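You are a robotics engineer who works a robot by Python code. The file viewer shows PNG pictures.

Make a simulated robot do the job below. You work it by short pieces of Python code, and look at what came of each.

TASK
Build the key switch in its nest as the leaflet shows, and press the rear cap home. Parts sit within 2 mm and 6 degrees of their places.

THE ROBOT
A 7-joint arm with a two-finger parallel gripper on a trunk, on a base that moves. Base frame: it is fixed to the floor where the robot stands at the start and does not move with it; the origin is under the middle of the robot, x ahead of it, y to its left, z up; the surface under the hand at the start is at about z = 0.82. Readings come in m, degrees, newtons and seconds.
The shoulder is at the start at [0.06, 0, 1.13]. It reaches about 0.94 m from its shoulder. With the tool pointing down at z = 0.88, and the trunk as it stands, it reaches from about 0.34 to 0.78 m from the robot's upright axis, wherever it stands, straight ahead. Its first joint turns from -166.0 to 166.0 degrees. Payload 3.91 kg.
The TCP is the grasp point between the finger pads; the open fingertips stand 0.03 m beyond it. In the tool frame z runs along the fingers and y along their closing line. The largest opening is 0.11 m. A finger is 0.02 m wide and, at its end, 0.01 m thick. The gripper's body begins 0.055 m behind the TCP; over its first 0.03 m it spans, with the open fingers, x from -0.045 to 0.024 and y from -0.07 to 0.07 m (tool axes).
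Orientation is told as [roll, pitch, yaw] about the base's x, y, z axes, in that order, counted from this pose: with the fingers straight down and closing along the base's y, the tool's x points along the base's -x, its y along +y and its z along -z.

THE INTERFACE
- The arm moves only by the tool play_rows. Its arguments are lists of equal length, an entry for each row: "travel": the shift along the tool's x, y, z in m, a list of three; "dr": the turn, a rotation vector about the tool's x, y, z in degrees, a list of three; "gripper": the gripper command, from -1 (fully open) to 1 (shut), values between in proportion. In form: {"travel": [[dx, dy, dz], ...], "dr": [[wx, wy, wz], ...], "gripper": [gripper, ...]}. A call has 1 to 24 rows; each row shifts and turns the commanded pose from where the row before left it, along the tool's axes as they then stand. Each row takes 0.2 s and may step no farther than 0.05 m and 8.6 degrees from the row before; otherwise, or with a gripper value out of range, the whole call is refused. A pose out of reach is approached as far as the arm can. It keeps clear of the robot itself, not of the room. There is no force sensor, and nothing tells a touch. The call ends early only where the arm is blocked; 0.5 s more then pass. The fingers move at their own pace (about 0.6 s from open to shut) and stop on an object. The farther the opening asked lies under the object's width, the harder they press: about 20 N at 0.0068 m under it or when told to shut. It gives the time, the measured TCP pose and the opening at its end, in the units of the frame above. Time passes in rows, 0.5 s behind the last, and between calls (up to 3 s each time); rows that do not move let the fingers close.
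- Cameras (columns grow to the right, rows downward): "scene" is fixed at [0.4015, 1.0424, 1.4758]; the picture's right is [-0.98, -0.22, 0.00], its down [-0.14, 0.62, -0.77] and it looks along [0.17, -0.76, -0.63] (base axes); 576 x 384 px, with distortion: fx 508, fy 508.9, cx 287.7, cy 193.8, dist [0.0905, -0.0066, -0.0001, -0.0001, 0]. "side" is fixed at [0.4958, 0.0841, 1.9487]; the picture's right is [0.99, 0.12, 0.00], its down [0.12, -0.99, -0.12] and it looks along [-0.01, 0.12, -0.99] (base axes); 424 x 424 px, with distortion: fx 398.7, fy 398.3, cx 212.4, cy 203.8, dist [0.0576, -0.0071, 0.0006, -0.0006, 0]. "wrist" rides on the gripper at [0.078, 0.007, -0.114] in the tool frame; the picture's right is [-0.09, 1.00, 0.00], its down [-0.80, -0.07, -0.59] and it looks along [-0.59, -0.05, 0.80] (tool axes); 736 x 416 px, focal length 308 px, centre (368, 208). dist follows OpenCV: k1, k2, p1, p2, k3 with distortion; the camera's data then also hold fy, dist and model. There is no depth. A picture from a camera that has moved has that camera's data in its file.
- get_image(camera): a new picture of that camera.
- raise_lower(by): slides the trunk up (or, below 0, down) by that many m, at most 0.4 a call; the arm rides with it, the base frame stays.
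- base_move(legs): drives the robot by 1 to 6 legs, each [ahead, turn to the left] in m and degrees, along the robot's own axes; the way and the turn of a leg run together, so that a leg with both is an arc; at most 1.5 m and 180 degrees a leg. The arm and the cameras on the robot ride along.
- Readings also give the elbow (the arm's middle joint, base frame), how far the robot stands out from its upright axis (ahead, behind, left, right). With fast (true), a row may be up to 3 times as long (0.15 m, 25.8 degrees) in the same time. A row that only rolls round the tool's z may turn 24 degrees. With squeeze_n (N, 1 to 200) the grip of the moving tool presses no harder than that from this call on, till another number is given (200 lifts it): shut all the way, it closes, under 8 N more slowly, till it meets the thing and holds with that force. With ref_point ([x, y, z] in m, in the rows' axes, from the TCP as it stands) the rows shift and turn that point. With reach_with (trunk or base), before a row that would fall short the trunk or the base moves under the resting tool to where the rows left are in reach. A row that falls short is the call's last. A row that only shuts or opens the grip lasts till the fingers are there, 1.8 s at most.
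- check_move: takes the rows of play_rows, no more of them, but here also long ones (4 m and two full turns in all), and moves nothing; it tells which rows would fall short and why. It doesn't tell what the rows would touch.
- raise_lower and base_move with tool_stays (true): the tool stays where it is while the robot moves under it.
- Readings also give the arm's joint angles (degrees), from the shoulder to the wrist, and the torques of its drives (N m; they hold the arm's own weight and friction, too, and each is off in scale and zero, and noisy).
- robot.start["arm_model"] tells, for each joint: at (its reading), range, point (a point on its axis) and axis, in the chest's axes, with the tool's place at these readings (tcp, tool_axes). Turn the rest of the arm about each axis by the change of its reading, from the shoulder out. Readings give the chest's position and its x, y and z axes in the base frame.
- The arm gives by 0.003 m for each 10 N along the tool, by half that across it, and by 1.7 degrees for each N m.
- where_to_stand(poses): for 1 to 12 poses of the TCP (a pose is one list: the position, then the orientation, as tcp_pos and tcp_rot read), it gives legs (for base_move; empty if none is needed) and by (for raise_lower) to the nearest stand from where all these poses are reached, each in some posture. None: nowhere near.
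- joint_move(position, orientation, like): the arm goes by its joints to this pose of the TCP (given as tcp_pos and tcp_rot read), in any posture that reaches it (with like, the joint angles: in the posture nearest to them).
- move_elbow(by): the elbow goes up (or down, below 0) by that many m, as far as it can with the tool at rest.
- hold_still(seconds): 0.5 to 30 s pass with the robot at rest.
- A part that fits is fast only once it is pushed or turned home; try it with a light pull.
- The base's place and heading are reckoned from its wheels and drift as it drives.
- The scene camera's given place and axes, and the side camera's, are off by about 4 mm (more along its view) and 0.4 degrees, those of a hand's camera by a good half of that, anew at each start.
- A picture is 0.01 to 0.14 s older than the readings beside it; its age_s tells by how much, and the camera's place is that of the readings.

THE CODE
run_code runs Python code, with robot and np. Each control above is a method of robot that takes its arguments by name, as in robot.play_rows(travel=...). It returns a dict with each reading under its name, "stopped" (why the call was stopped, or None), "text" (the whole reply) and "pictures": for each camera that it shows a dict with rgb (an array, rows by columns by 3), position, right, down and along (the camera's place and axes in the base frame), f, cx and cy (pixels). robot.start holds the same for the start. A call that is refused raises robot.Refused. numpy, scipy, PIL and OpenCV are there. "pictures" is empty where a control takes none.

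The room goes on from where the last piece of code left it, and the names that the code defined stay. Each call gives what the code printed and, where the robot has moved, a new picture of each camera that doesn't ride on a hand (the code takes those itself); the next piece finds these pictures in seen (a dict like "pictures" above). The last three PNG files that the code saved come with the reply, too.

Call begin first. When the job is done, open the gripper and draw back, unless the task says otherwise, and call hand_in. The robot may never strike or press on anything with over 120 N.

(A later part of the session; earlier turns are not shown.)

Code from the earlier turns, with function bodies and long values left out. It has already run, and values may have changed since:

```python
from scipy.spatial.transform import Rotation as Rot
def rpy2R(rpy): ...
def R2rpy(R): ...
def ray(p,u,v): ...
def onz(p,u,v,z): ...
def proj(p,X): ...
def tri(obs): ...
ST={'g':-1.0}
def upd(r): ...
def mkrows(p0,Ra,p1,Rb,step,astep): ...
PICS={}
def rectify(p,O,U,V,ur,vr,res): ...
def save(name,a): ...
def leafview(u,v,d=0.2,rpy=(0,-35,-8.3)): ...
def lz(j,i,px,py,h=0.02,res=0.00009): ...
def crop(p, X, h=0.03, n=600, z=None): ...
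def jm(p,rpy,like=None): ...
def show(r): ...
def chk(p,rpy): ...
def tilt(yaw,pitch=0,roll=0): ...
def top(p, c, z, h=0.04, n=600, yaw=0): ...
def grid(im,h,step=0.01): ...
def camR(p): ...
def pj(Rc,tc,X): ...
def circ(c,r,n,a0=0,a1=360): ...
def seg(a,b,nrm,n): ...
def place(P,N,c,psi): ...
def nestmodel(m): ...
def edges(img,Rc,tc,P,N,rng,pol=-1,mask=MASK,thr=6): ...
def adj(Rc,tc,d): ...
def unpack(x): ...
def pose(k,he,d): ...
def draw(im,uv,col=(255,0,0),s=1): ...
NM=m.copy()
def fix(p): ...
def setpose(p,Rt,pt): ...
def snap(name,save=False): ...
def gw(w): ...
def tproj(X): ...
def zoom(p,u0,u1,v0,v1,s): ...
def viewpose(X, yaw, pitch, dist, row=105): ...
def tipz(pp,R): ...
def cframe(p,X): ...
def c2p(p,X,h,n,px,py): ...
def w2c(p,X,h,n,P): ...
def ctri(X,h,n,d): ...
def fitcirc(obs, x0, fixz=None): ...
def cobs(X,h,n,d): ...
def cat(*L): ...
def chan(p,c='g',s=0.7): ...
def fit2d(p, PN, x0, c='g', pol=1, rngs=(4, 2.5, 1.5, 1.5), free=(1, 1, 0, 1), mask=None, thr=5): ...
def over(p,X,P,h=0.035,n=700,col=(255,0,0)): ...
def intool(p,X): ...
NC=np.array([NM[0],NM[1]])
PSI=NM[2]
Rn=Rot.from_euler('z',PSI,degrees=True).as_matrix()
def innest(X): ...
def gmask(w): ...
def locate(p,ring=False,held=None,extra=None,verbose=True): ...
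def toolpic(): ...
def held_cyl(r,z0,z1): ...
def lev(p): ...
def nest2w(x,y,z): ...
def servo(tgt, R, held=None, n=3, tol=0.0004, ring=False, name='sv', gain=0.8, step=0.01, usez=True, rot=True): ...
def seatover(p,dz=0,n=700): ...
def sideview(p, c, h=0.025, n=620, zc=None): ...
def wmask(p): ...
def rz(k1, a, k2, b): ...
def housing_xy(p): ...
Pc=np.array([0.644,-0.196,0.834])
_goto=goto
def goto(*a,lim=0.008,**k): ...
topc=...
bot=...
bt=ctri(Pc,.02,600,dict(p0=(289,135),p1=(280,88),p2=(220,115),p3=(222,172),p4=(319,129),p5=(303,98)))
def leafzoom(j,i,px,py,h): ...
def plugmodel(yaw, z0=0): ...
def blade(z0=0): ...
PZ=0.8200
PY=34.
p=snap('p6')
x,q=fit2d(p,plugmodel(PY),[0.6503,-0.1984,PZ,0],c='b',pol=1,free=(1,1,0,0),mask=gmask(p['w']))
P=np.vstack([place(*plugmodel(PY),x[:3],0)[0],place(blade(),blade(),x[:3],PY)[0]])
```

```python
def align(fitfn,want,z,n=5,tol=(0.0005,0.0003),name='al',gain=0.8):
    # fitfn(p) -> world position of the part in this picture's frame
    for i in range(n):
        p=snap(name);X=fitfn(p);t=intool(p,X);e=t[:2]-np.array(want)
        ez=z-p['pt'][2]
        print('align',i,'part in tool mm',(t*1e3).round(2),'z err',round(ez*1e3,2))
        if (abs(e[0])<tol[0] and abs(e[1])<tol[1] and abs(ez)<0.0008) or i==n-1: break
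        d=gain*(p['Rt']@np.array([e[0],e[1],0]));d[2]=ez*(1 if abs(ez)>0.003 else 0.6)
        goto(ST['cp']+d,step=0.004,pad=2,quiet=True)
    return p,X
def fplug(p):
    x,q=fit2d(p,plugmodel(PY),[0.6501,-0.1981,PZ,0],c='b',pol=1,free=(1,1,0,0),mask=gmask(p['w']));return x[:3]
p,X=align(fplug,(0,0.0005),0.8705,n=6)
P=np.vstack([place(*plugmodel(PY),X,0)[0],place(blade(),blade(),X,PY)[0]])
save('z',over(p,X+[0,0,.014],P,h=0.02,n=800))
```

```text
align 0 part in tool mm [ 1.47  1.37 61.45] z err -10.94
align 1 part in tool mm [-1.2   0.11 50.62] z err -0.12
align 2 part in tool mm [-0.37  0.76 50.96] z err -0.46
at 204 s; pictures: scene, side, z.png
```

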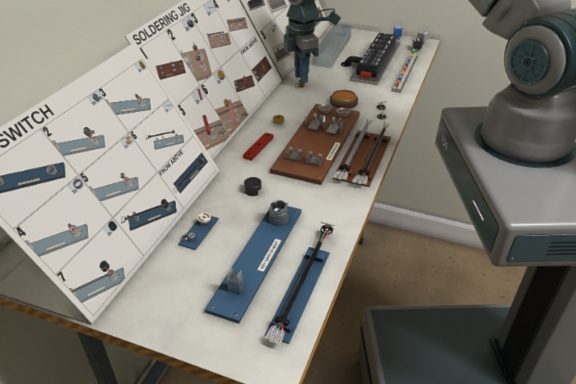

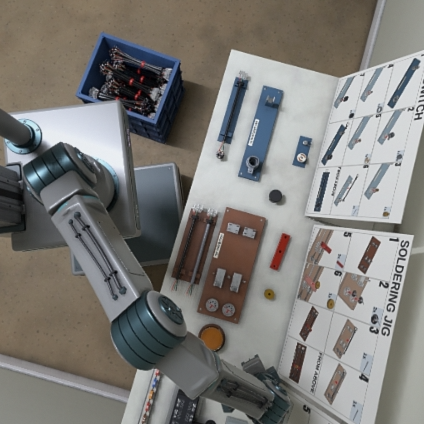

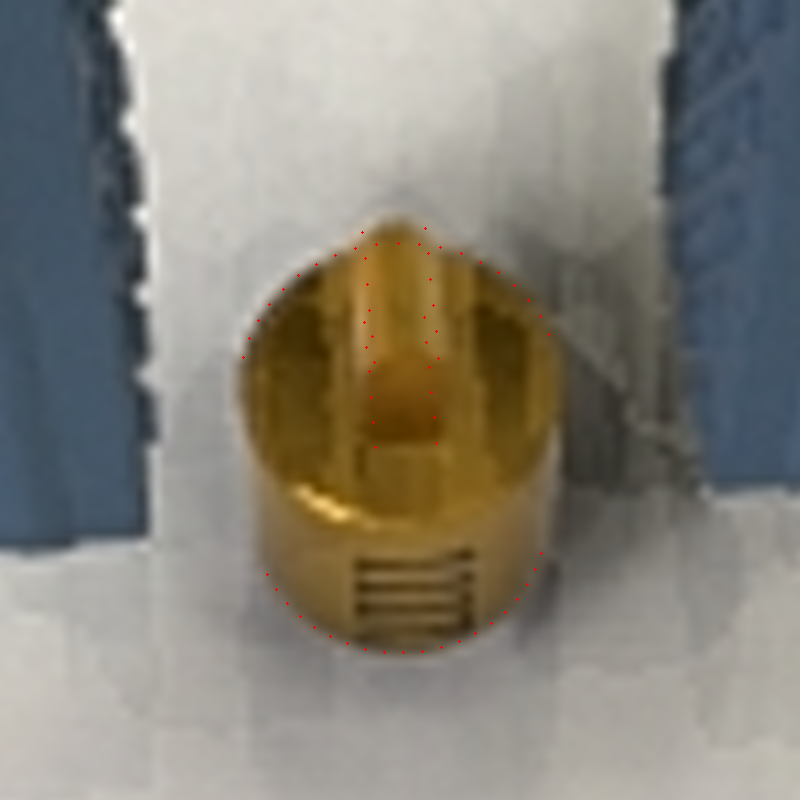

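```python
out=[]
goto(g=gw(0.009),pad=2,squeeze_n=15);p=snap('p7');print(intool(p,fplug(p))*1e3);out.append(over(p,X+[0,0,.014],None,h=0.02,n=600))
goto(g=gw(0.005),pad=2)
goto(g=1,pad=5);p=snap('p8');out.append(over(p,X+[0,0,.014],None,h=0.02,n=600));print(p['pt'])
goto(ST['cp']+[0,0,0.012],step=0.004,pad=1);p=snap('p9');out.append(over(p,X+[0,0,.026],None,h=0.02,n=600))
save('z',np.hstack(out))
for k in['p8','p9']:
    q=lev(PICS[k]);print(fit2d(q,circ([0,0,0],.0078,30,110,250),[0,0.0005,-0.051,0],c='b',pol=1,free=(1,1,0,0)))
```

```text
t 205.9 pos [0.6494, -0.1985, 0.8712] rot [0.2, 0.1, 34.0] err [-0.5 -0.3  0.2] [ 0.11  0.19 -0.  ] w 0.0094 stop None q [61.8, 60.8, 12.3, 72.7, -14.5, 48.2, -65.2] tq [-0.65, -18.15, 1.2, -4.53, 0.04, 0.0, -0.05]
[-0.0174  0.2984 51.2574]
t 207.1 pos [0.6495, -0.1986, 0.8709] rot [0.2, 0.1, 34.0] err [-0.4 -0.4 -0.1] [ 0.11  0.19 -0.  ] w 0.0046 stop None q [61.8, 60.9, 12.3, 72.6, -14.5, 48.2, -65.3] tq [-0.61, -18.41, 1.32, -4.53, 0.04, 0.01, -0.04]
t 208.7 pos [0.6496, -0.1987, 0.8709] rot [0.2, 0.1, 34.0] err [-0.3 -0.5 -0.1] [ 0.11  0.19 -0.  ] w 0.0033 stop None q [61.8, 60.9, 12.3, 72.6, -14.5, 48.2, -65.3] tq [-0.51, -18.16, 1.2, -4.41, 0.03, 0.06, -0.03]
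[ 0.6506 -0.1986  0.871 ]
t 209.7 pos [0.6507, -0.198, 0.8829] rot [0.2, 0.1, 34.2] err [ 0.8  0.2 -0.1] [0.11 0.19 0.2 ] w 0.0033 stop None q [61.9, 59.6, 12.4, 72.9, -14.3, 49.2, -65.4] tq [-0.05, -18.22, 1.55, -4.93, 0.1, 0.09, -0.08]
(array([ 0.0001,  0.0004, -0.051 ,  0.    ]), (30, 30, 0.07))
(array([ 0.0002,  0.0005, -0.051 ,  0.    ]), (30, 30, 0.12))
at 210 s; pictures: scene, side, z.png
```

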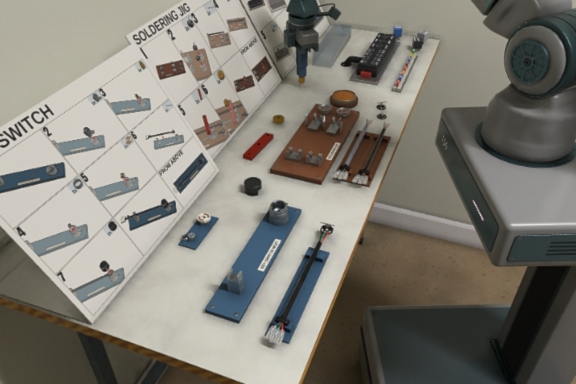

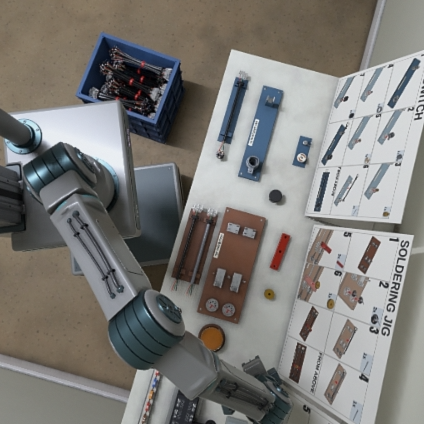

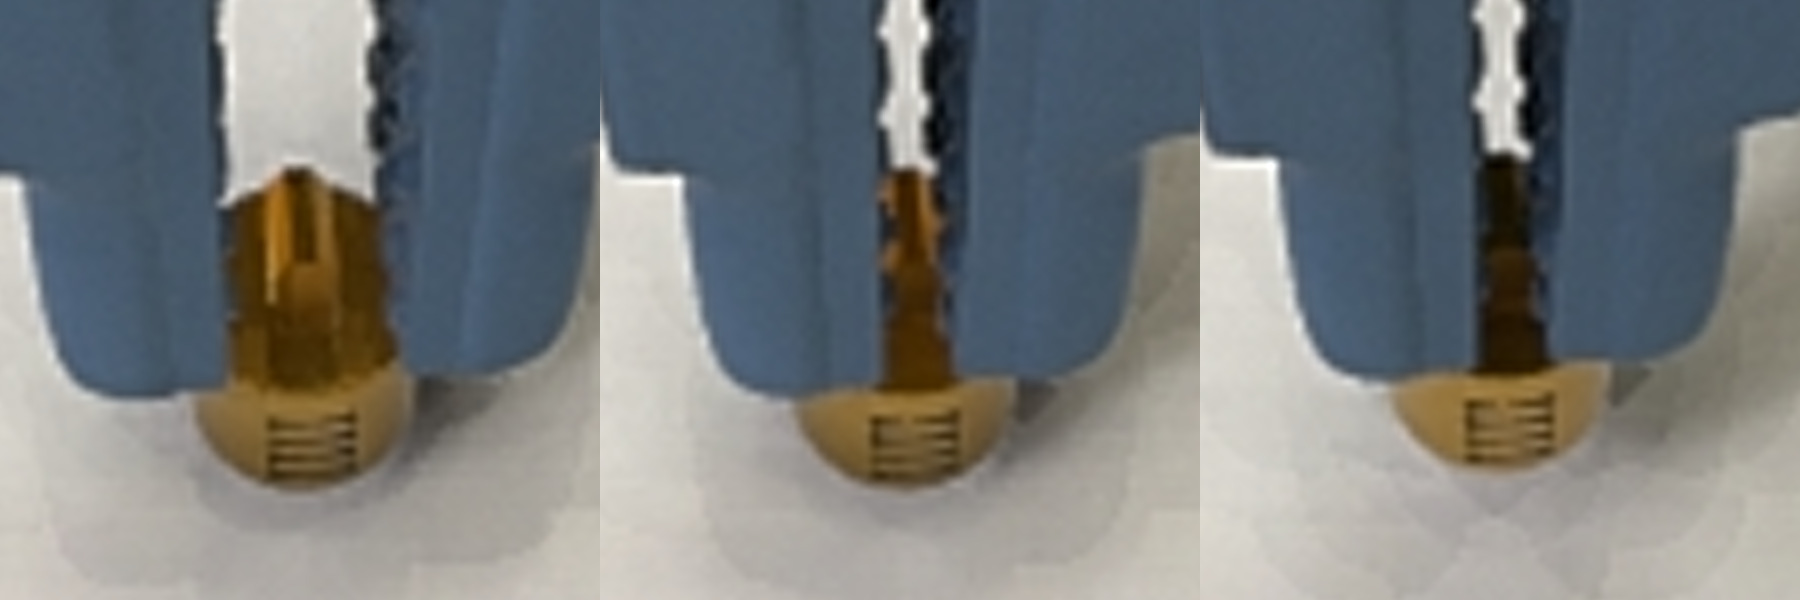

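```python
def servo(tgt,R,ref=(0,0,0),held=None,n=3,tol=0.0003,name='sv',gain=0.7,step=0.01,rot=True,ztol=0.0008):
    # tgt: wanted true place of the tool-frame point ref
    ref=np.array(ref,float)
    off=ST.get('off',np.array([-.001,-.0007,0]));ro=ST.get('roff',np.zeros(3))
    for i in range(n):
        Rc=Rot.from_rotvec(ro).as_matrix()@R
        goto(tgt+off-Rc@ref,R=Rc,step=step,pad=2,quiet=True)
        p=snap(name);locate(p,held=(held or [])+wmask(p),verbose=False)
        e=tgt-p['pt']-p['Rt']@ref;er=Rot.from_matrix(R@p['Rt'].T).as_rotvec()
        print('servo',i,'err nest mm',(Rn.T@e*1e3).round(2),'rot',np.degrees(er).round(2),'off',(off*1e3).round(1),'w',ST['w'],'tq2',ST['r']['joint torques'][1])
        if (np.abs((Rn.T@e)[:2]).max()<tol and abs(e[2])<ztol) or i==n-1: break
        off=off+gain*e
        if rot: ro=np.clip(ro+0.4*er,-0.008,0.008)
    ST['off']=off;ST['roff']=ro
    return p
goto([0.63,-0.19,0.96],step=0.02,quiet=True)
goto([0.58,0.1,0.97],R=tilt(58),step=0.03,quiet=True)
goto([NC[0],NC[1],0.96],R=tilt(PSI+90),step=0.03)
ST['off']=np.array([-.001,-.0005,0]);ST['roff']=np.zeros(3)
HX,HY=0.0004,-0.0003
ref=[-0.0002,0.0005,0.051]
p=servo(nest2w(HX,HY,0.869),tilt(PSI+90),ref=ref,n=4)
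print(fit2d(lev(p),circ([0,0,0],.0078,30,120,240),[0,0.0005,-0.051,0],c='rb',pol=-1,free=(1,1,0,0)))
def rimP(): return np.vstack([circ(nest2w(HX,HY,0.8645),r,60)[0] for r in(.0133,.0154)]+[nestmodel(NM)[0][48:72]])
save('z',over(p,nest2w(0,-0.008,0.855),rimP(),h=0.04,n=900))
```

```text
t 216.3 pos [0.582, 0.3564, 0.9617] rot [-0.2, 0.0, 81.2] err [0.6 1.2 1.7] [-0.03 -0.2  -0.2 ] w 0.0033 stop None q [15.8, 32.0, 25.3, 118.3, -23.8, 34.5, -40.4] tq [-0.44, -11.95, 1.7, -3.45, 0.03, -0.06, -0.03]
servo 0 err nest mm [-1.01 -0.8  -1.26] rot [0.01 0.33 0.25] off [-1.  -0.5  0. ] w 0.0033 tq2 -13.17
servo 1 err nest mm [ 0.2  -0.57  0.04] rot [ 0.11 -0.17 -0.27] off [-1.8 -0.9 -0.9] w 0.0033 tq2 -12.77
servo 2 err nest mm [ 0.71  0.58 -0.38] rot [ 0.11 -0.09 -0.25] off [-1.7 -1.4 -0.9] w 0.0033 tq2 -12.88
servo 3 err nest mm [0.28 0.14 1.16] rot [0.07 0.39 0.3 ] off [-1.2 -1.  -1.1] w 0.0033 tq2 -12.9
(array([-0.0001,  0.0004, -0.051 ,  0.    ]), (30, 30, 0.12))
at 220 s; pictures: scene, side, z.png
```

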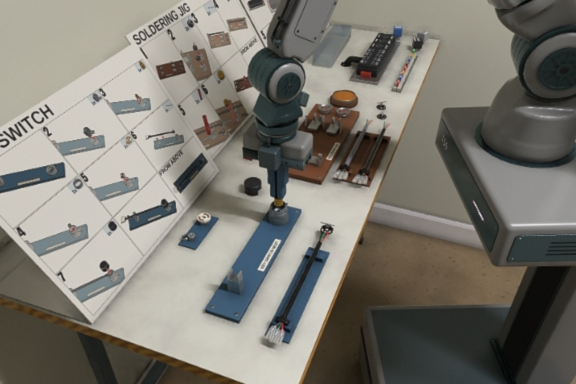

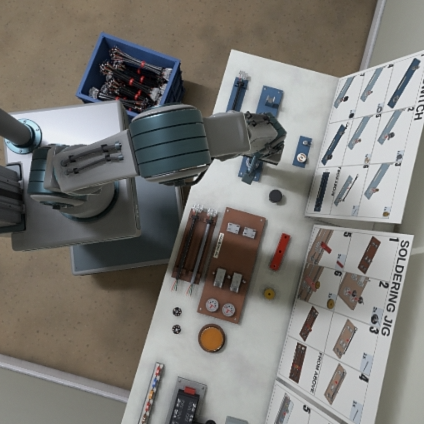

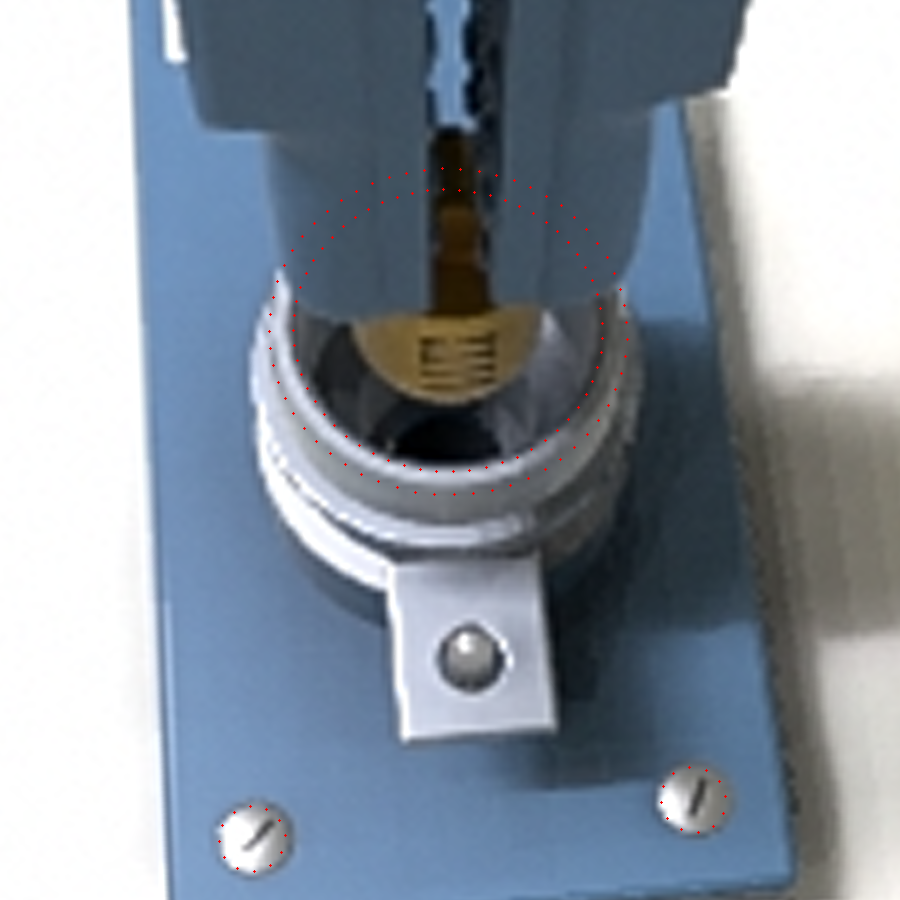

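```python
ST['roff']=np.zeros(3)
ref=[0.0,0.00045,0.051]
p=servo(nest2w(HX,HY,0.850),tilt(PSI+90),ref=ref,n=2,rot=False,step=0.004)
p=servo(nest2w(HX,HY,0.8445),tilt(PSI+90),ref=ref,n=5,rot=False,step=0.002,tol=0.00025,gain=0.6)
show(ST['r'])
save('z',over(p,nest2w(0,-0.008,0.855),rimP(),h=0.04,n=900))
```

```text
servo 0 err nest mm [-0.84 -0.04  0.43] rot [0.01 0.4  0.28] off [-1.2 -1.  -1.1] w 0.0033 tq2 -12.91
servo 1 err nest mm [-0.26  0.18  1.06] rot [0.04 0.36 0.33] off [-1.7 -1.  -0.8] w 0.0033 tq2 -13.22
servo 0 err nest mm [-0.01  0.08 -0.34] rot [0.02 0.32 0.35] off [-1.7 -1.  -0.8] w 0.0033 tq2 -12.4
t 223.4 pos [0.5809, 0.353, 0.8957] rot [-0.3, 0.0, 81.2] err [ 0.5 -0.8  1. ] [-0.05 -0.3  -0.2 ] w 0.0033 stop None q [11.0, 39.6, 19.3, 118.6, -28.8, 26.1, -36.0] tq [-0.25, -12.4, 1.32, -2.47, 0.02, -0.04, -0.05]
at 223 s; pictures: scene, side, z.png
```

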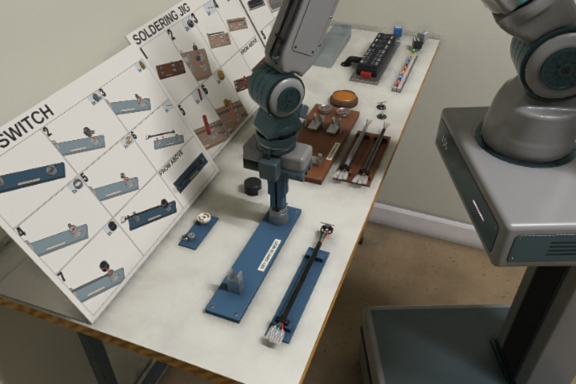

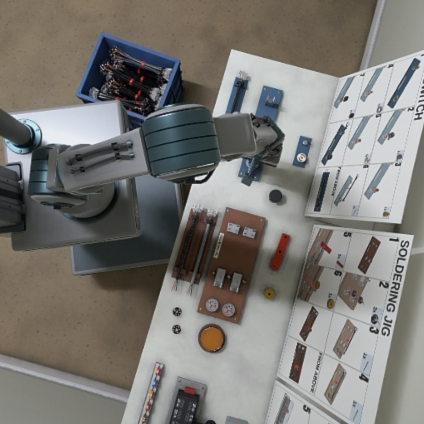

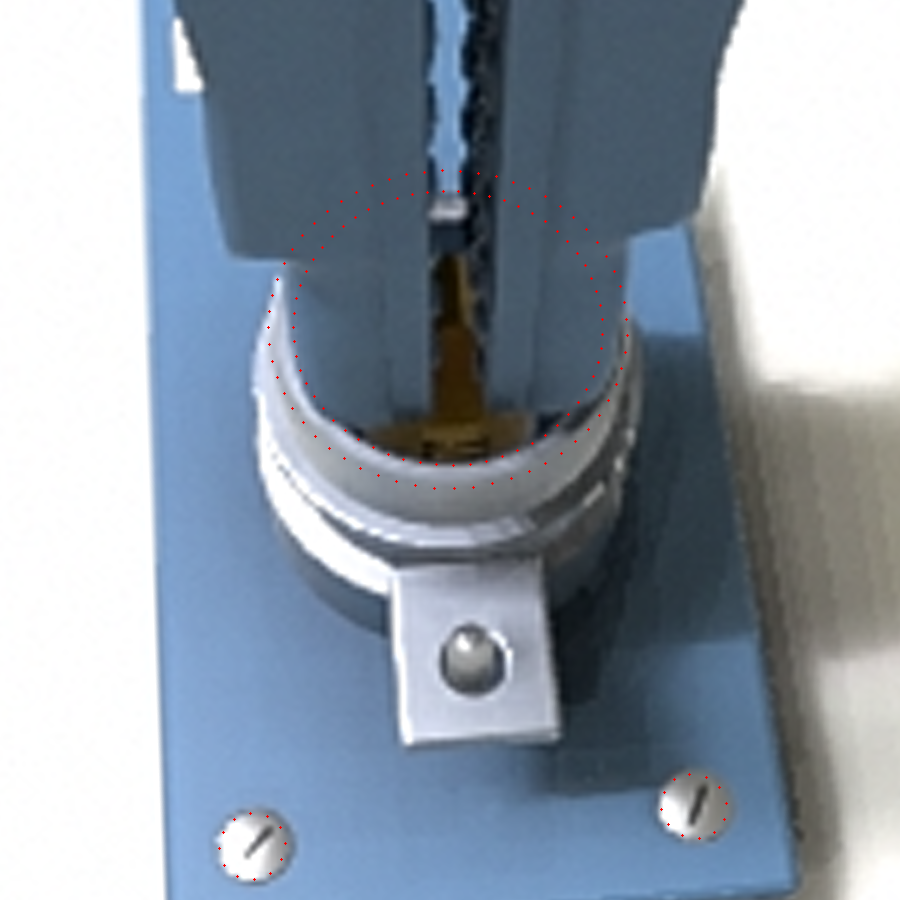

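```python
goto(g=gw(0.009),pad=3)
goto(ST['cp']+[0,0,0.02],step=0.007,quiet=True)
goto(g=gw(0.07),quiet=True,pad=1)
def inspect(tag,views=((90,17),(90,-5),(0,17),(0,-5)),h=0.02,X=None,dist=0.18):
    X=nest2w(0,0,0.857) if X is None else X
    ims=[]
    for i,(y,pi) in enumerate(views):
        pp,R=viewpose(X,PSI+y,pi,dist,105)
        goto(pp,R=R,pad=2,quiet=True);p=snap(f'{tag}{i}');locate(p,held=wmask(p),verbose=False)
        ims.append(crop(p,X,h,700))
    show(ST['r'])
    if len(ims)==4: return np.vstack([np.hstack(ims[:2]),np.hstack(ims[2:])])
    return np.hstack(ims)
save('z',inspect('i'))
```

```text
t 224.6 pos [0.5808, 0.3532, 0.8958] rot [0.0, 0.0, 81.3] err [ 0.4 -0.6  1.1] [ 0.   0.  -0.1] w 0.0085 stop None q [11.3, 39.7, 19.6, 118.5, -28.7, 26.4, -36.4] tq [0.48, -12.2, 0.79, -3.09, -0.13, -0.18, -0.03]
t 233.8 pos [0.5969, 0.351, 0.9184] rot [0.1, -5.0, -8.7] err [-0.   1.2  2. ] [ 0.1  -0.01 -0.1 ] w 0.0699 stop None q [-6.6, 34.9, -2.4, 118.9, -2.4, 21.7, 30.3] tq [-0.78, -12.61, -0.56, -3.2, 0.03, -0.01, -0.05]
at 234 s; pictures: scene, side, z.png
```

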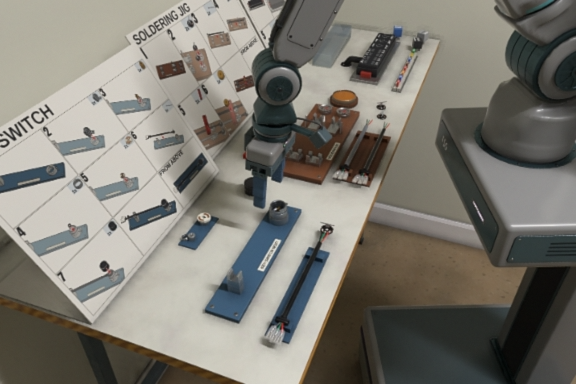

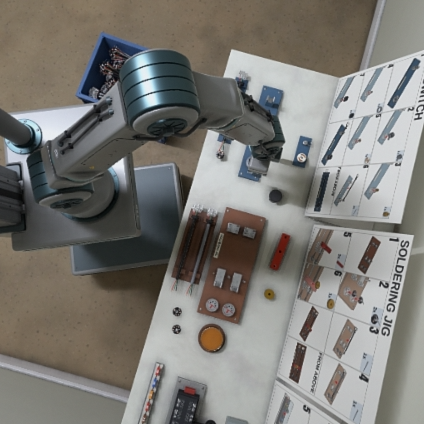

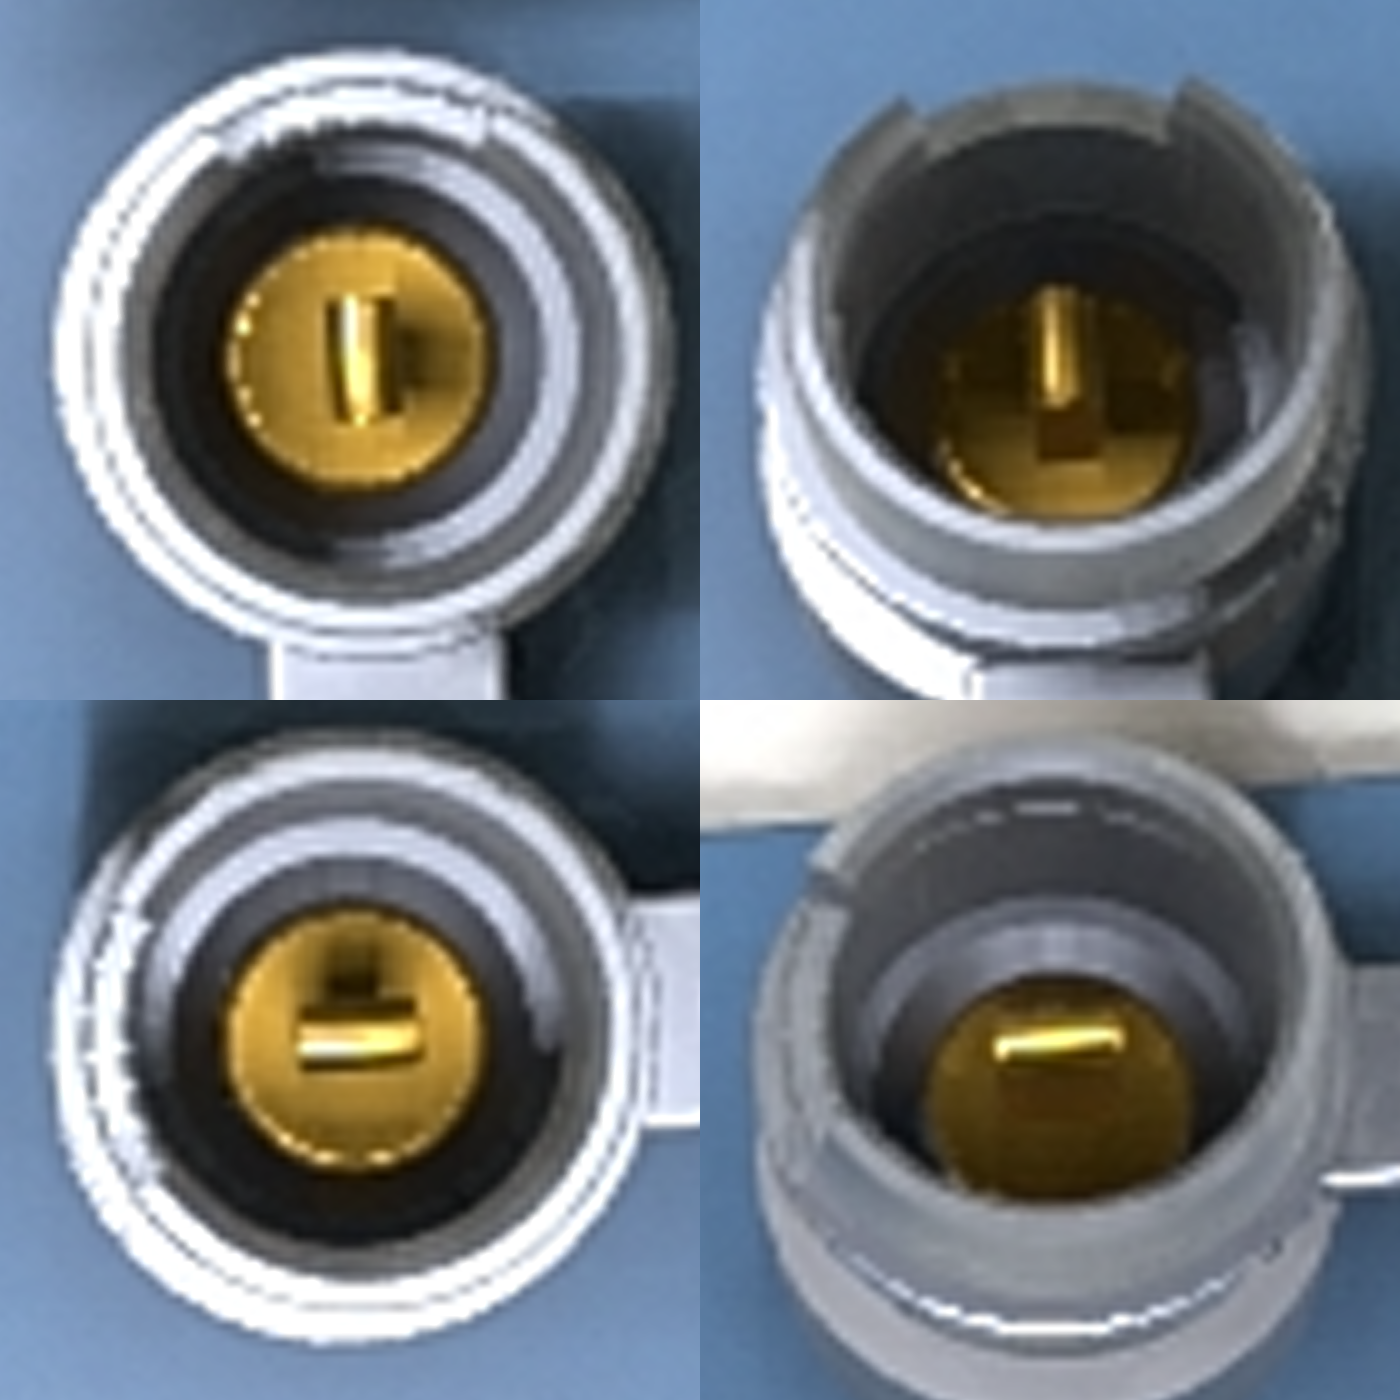

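```python
XI=nest2w(0,0,0.857)
x,e=fitcirc(cobs(XI,.02,700,{'i0':[(224,360),(495,358),(358,224),(360,493)],'i2':[(221,340),(490,337),(355,203),(357,476)],'i3':[(226,410),(494,405),(358,276)],'i1':[(232,415),(498,410),(365,290)]}),[NC[0],NC[1],0.848,0.008]);print(innest(x[:3]),x[3],e)
b=ctri(XI,.02,700,dict(i0=(357,358),i1=(355,345),i2=(358,338),i3=(358,332)));print(innest(b[0]),b[1])
ims=[grid(top(PICS[k],nest2w(0,0,0),0.857,0.01,460,PSI),0.01,0.002) for k in['i0','i1','i2','i3']]
Sc=np.array([0.735,0.434,0.829])
ims2=[crop(PICS[k],Sc,0.018,460) for k in['b0','b1','b2','b3']]
save('z',np.vstack([np.hstack(ims),np.hstack(ims2)]))
```

```text
[ 0.0007 -0.0006  0.8479] 0.008078120504891194 [ 0.02  0.09  0.06 -0.07 -0.11  0.11  0.11  0.12 -0.07  0.01 -0.2  -0.19 -0.05  0.18 -0.  ]
[ 0.0004 -0.0005  0.8587] [0.08, 0.13, 0.23, 0.04]
at 234 s; pictures: z.png
```

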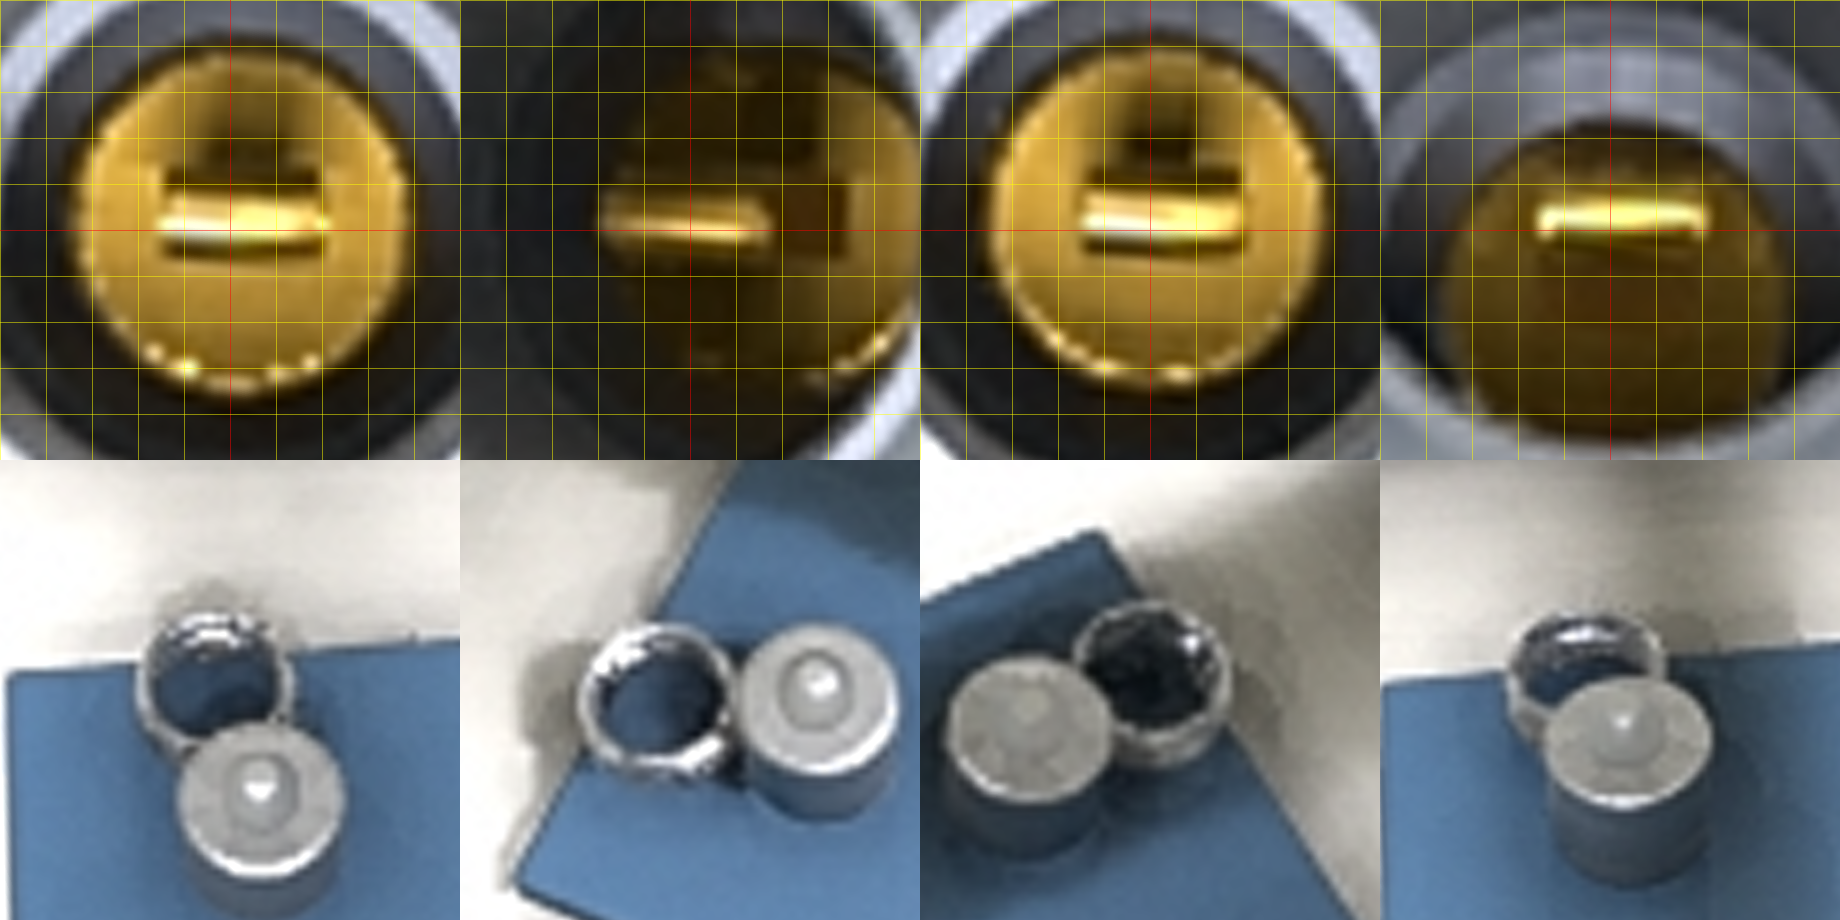

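```python
sp={'b0':[(136,220),(294,220),(215,148)],'b1':[(117,243),(277,240),(197,162)],'b2':[(153,205),(311,205),(232,138)],'b3':[(127,205),(286,205),(207,153)]}
print('spring',fitcirc(cobs(Sc,.018,460,sp),[0.735,0.434,0.83,0.006]))
po={'b0':[(178,338),(346,338),(262,260),(262,416)],'b1':[(279,240),(440,238),(360,163),(360,314)],'b2':[(27,268),(193,268),(110,195),(110,342)],'b3':[(165,280),(333,280),(250,216),(250,347)]}
print('post',fitcirc(cobs(Sc,.018,460,po),[0.725,0.434,0.835,0.006]))
print('tray corner',ctri(Sc,.018,460,dict(b0=(7,213),b1=(57,422),b2=(179,68),b3=(0,226))))
goto([0.68,0.42,0.93],R=tilt(-8.6),g=gw(0.05),quiet=True)
Sc=np.array([0.737,0.435,0.829])
for i,(y,pi,dist,row) in enumerate([(-8.6,0,0.175,100),(-80,0,0.175,100),(-90,-35,0.175,100),(70,-30,0.175,100),(70,0,0.175,100)]):
    pp,R=viewpose(Sc,y,pi,dist,row);print(pp,tipz(pp,R))
    goto(pp,R=R,pad=2,quiet=True);p=snap(f's{i}')
show(ST['r'])
ims=[crop(PICS[f's{i}'],Sc,0.018,600) for i in range(5)]+[crop(PICS['a1'],Sc,0.018,600)]
save('z',np.vstack([np.hstack(ims[:3]),np.hstack(ims[3:])]))
```

```text
spring (array([0.7367, 0.4353, 0.8297, 0.0062]), array([-0.49,  0.47, -0.57,  0.58, -0.5 ,  0.28,  0.4 , -0.4 , -0.16,  0.32, -0.14,  0.22, -0.  ]))
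post (array([0.7235, 0.4344, 0.8351, 0.0063]), array([-0.42,  0.38, -0.66,  0.81,  0.37, -0.78, -0.07,  0.16,  0.29, -0.35, -0.5 ,  0.63,  0.39, -0.45,  0.89, -0.69,  0.  ]))
tray corner (array([0.7439, 0.4511, 0.824 ]), [0.64, 0.35, 0.46, 0.79])
[0.7614 0.4279 0.8827] 0.8527297084097053
[0.7381 0.4096 0.8827] 0.8527297084097053
[0.7336 0.4452 0.8875] 0.8571724763489028
[0.7384 0.4291 0.8881] 0.8571643692318588
[0.7488 0.4576 0.8827] 0.8527297084097053
t 246.6 pos [0.7489, 0.4579, 0.8829] rot [0.4, 0.1, 70.1] err [0.1 0.3 0.2] [0.04 0.41 0.1 ] w 0.05 stop None q [18.1, 71.3, 51.8, 72.2, -56.5, 62.7, -16.2] tq [-0.46, -17.59, 5.79, -3.03, -0.03, -0.09, -0.03]
at 247 s; pictures: scene, side, z.png
```

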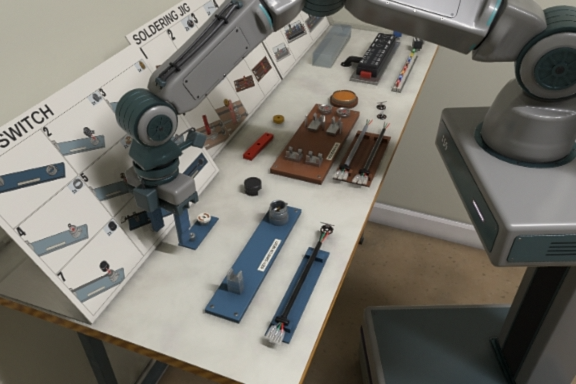

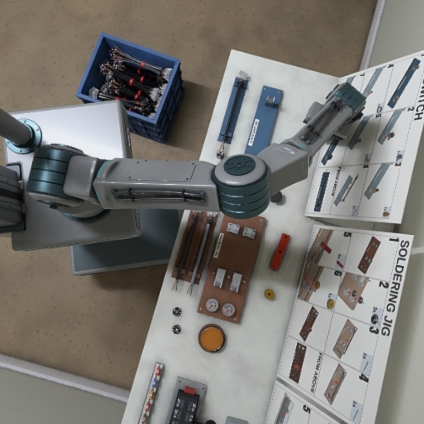

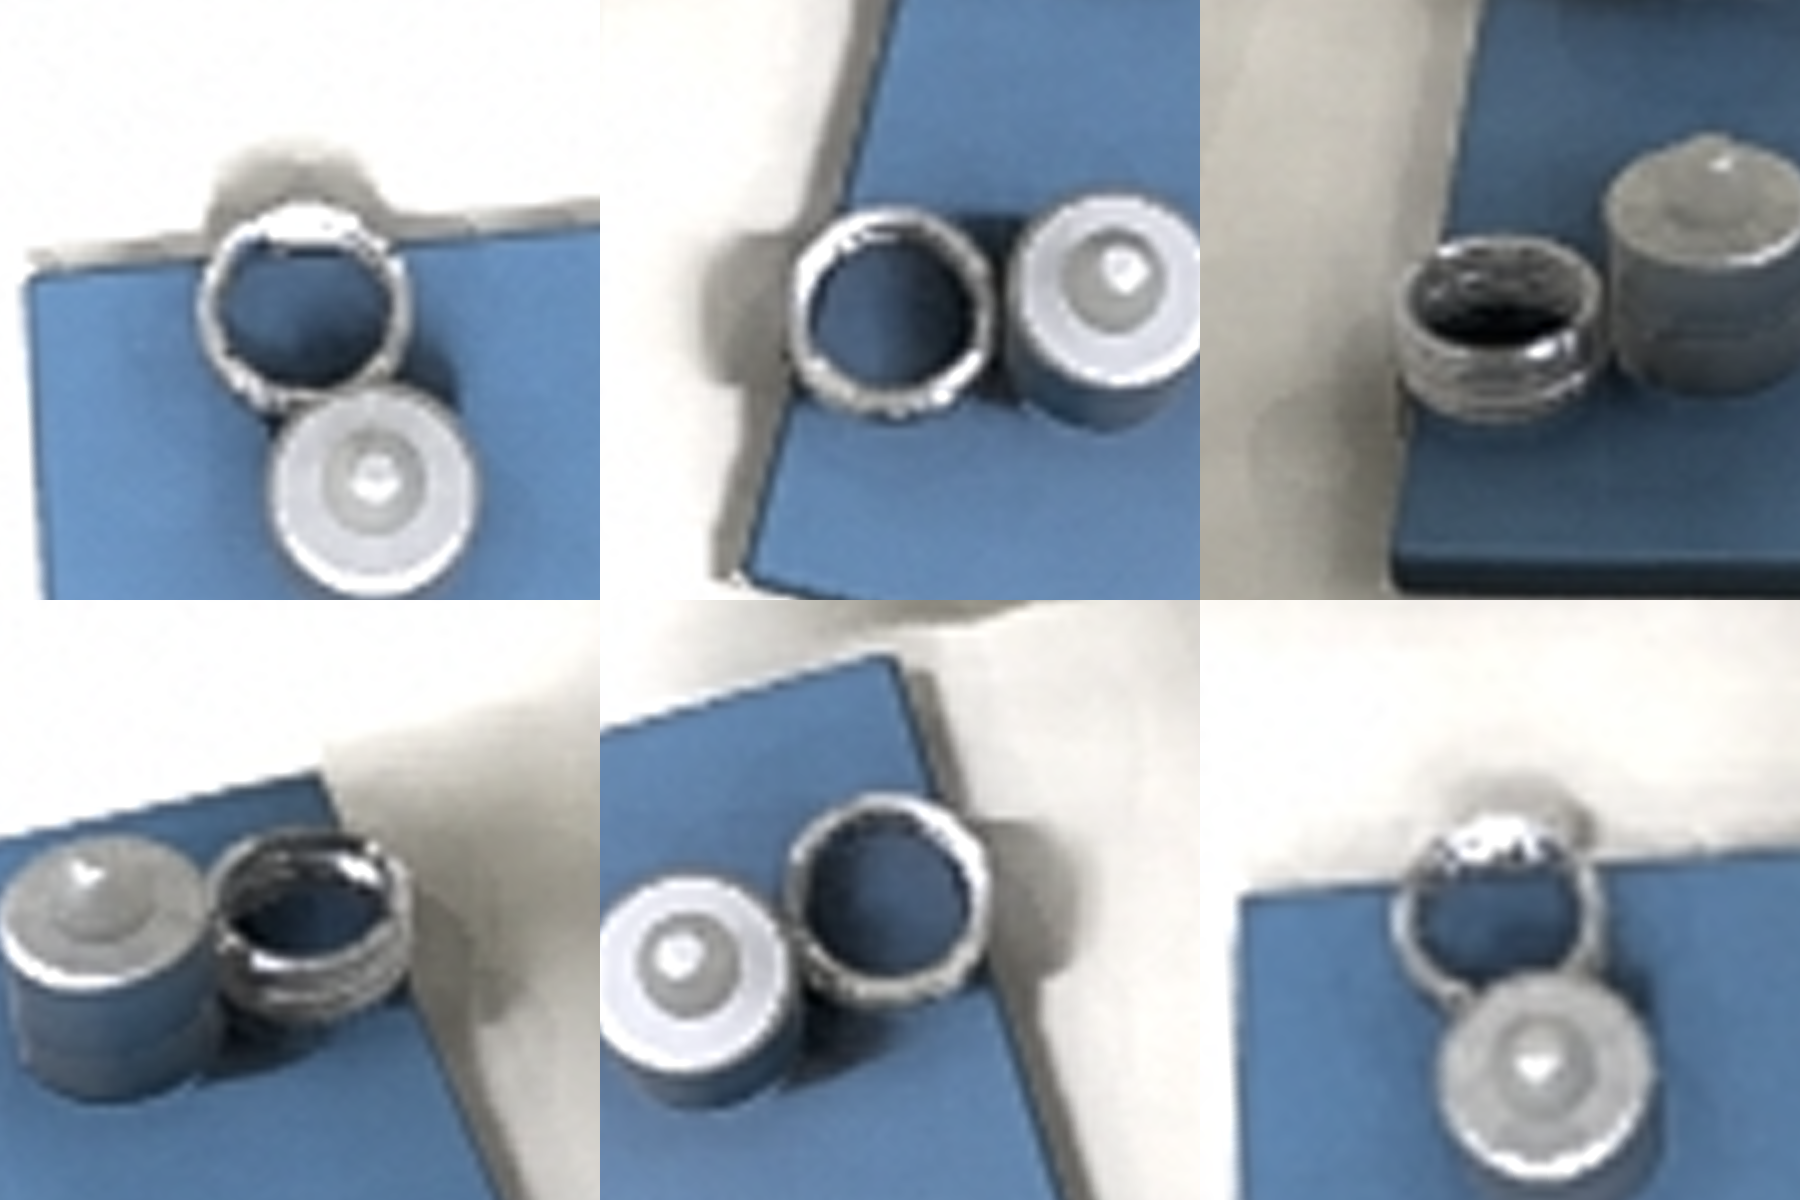

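```python
sp={'s0':[(199,303),(412,303),(305,200)],'s1':[(191,305),(396,305),(295,205)],'s2':[(194,295),(407,295),(300,235)],'s3':[(209,300),(413,300),(311,229)],'s4':[(187,293),(393,293),(290,192)]}
xs,e=fitcirc(cobs(Sc,.018,600,sp),[0.735,0.434,0.83,0.006]);print('spring',xs,e)
po={'s0':[(269,492),(479,492),(374,387),(374,596)],'s1':[(412,290),(515,190),(515,392)],'s2':[(402,205),(505,268)],'s3':[(0,315),(206,315),(103,391),(103,238)],'s4':[(190,373),(88,272),(88,472)]}
xp,e=fitcirc(cobs(Sc,.018,600,po),[0.725,0.434,0.835,0.006]);print('post',xp,e)
print('tray corner',ctri(Sc,.018,600,dict(s0=(27,278),s1=(147,572),s2=(195,548),s3=(320,172),s4=(288,54))))
d=xs[:2]-xp[:2];SY=np.degrees(np.arctan2(d[1],d[0]));print(np.linalg.norm(d),SY)
u=d/np.linalg.norm(d)
goto([xs[0],xs[1],0.89],R=tilt(SY),g=gw(0.026),quiet=True)
goto([xs[0]+0.002*u[0],xs[1]+0.002*u[1],0.873],step=0.008,pad=2);p=snap('s5')
def fpost(p):
    x,q=fit2d(p,circ([0,0,0],xp[3],40,SY+60,SY+300),[xp[0],xp[1],xp[2],0],c='r',pol=-1,free=(1,1,0,0),mask=gmask(p['w']));return x[:3]
def fspring(p): return fpost(p)+xs[:3]-xp[:3]
X=fspring(p);print(intool(p,X)*1e3)
save('z',over(p,X,np.vstack([circ(X,.0062,40)[0],circ(X,.005,40)[0],circ(fpost(p),xp[3],40)[0]]),h=0.025,n=900))
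```

```text
spring [0.7371 0.435  0.8291 0.0063] [-0.24  0.47 -0.06  0.16 -0.41 -0.27  0.06  0.24  0.1  -0.72  0.42 -0.1   0.6  -0.78  0.52 -0.  ]
post [0.724  0.4344 0.8341 0.0061] [-0.59  0.44 -0.4   0.49  0.39 -0.34  0.56  0.52 -0.35 -0.65  0.38  0.31  0.28 -0.93  0.17 -0.28 -0.  ]
tray corner (array([0.7443, 0.451 , 0.824 ]), [0.54, 0.53, 0.28, 0.8, 0.77])
0.013066428802459177 2.7821464891185275
t 249.8 pos [0.7398, 0.4363, 0.8727] rot [-0.2, 0.1, 2.8] err [ 0.7  1.2 -0.3] [-0.2   0.09  0.02] w 0.026 stop None q [15.7, 65.5, 40.1, 77.0, -46.4, 54.4, 47.1] tq [-0.18, -17.86, 4.96, -3.28, 0.08, -0.07, -0.01]
[ 2.9899 -0.7374 43.4716]
at 250 s; pictures: scene, side, z.png
```

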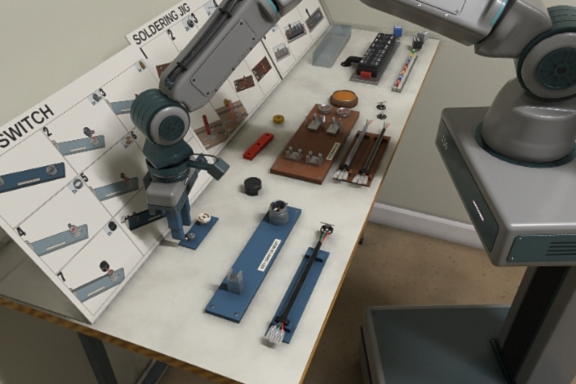

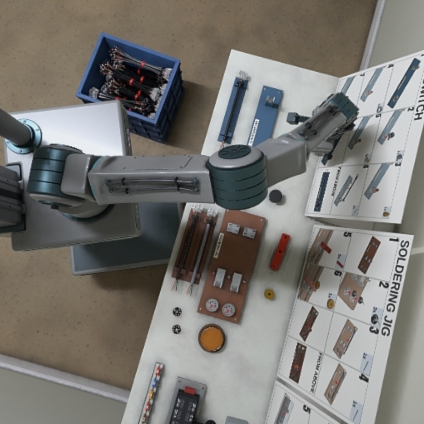

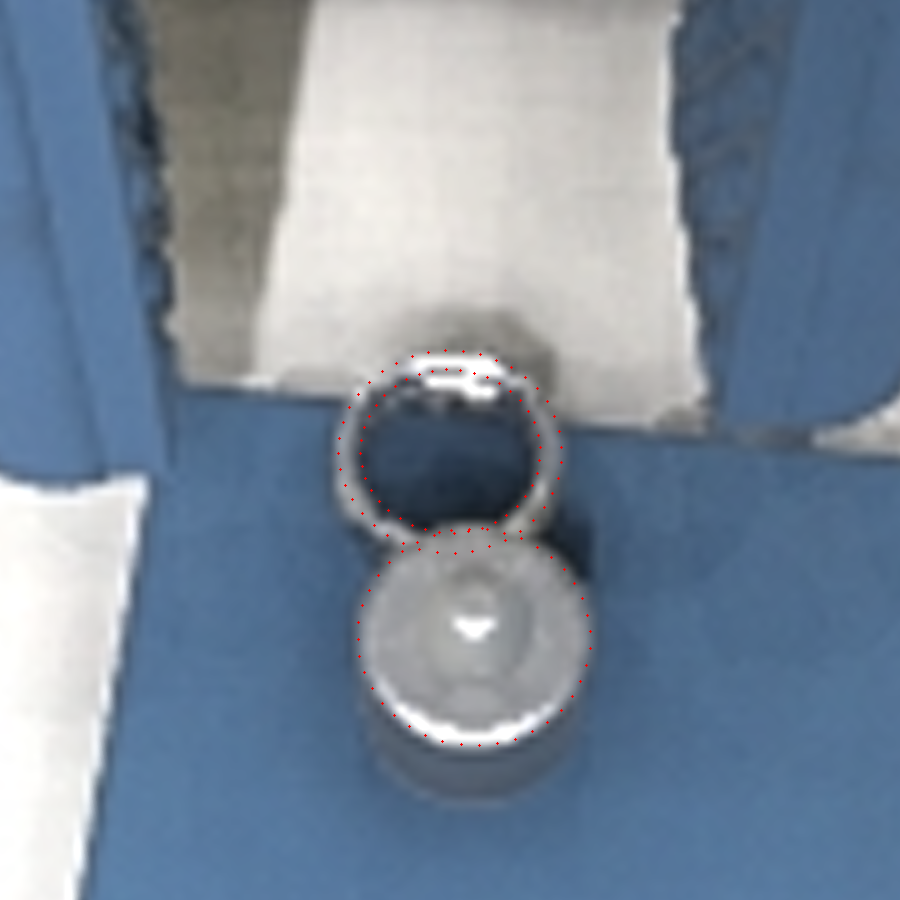

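```python
goto(g=gw(0.022),quiet=True)
p,X=align(fspring,(0.0022,0.0005),0.860,n=3)
p,X=align(fspring,(0.0022,0.0005),0.8552,n=5,tol=(0.0008,0.0003));show(ST['r'])
save('z',over(p,X,np.vstack([circ(X,.0062,40)[0],circ(X,.005,40)[0],circ(fpost(p),xp[3],40)[0]]),h=0.025,n=900))
```

```text
align 0 part in tool mm [ 3.13 -0.78 43.37] z err -12.46
align 1 part in tool mm [ 2.45 -0.19 30.76] z err 0.15
align 2 part in tool mm [ 1.81  1.04 30.87] z err 0.04
align 0 part in tool mm [ 1.78  1.04 30.87] z err -4.76
align 1 part in tool mm [ 2.59  0.67 27.6 ] z err -1.49
align 2 part in tool mm [ 1.99  0.84 25.14] z err 0.96
align 3 part in tool mm [ 1.92 -0.19 26.12] z err -0.01
align 4 part in tool mm [ 1.94 -0.16 26.02] z err 0.09
t 255.4 pos [0.7389, 0.436, 0.855] rot [-0.2, 0.1, 2.8] err [ 0.3  2.2 -0.5] [-0.2   0.09  0.02] w 0.0221 stop None q [15.3, 66.9, 39.0, 76.9, -46.8, 52.8, 47.3] tq [-0.49, -17.67, 4.81, -3.38, 0.06, 0.0, -0.04]
at 255 s; pictures: scene, side, z.png
```

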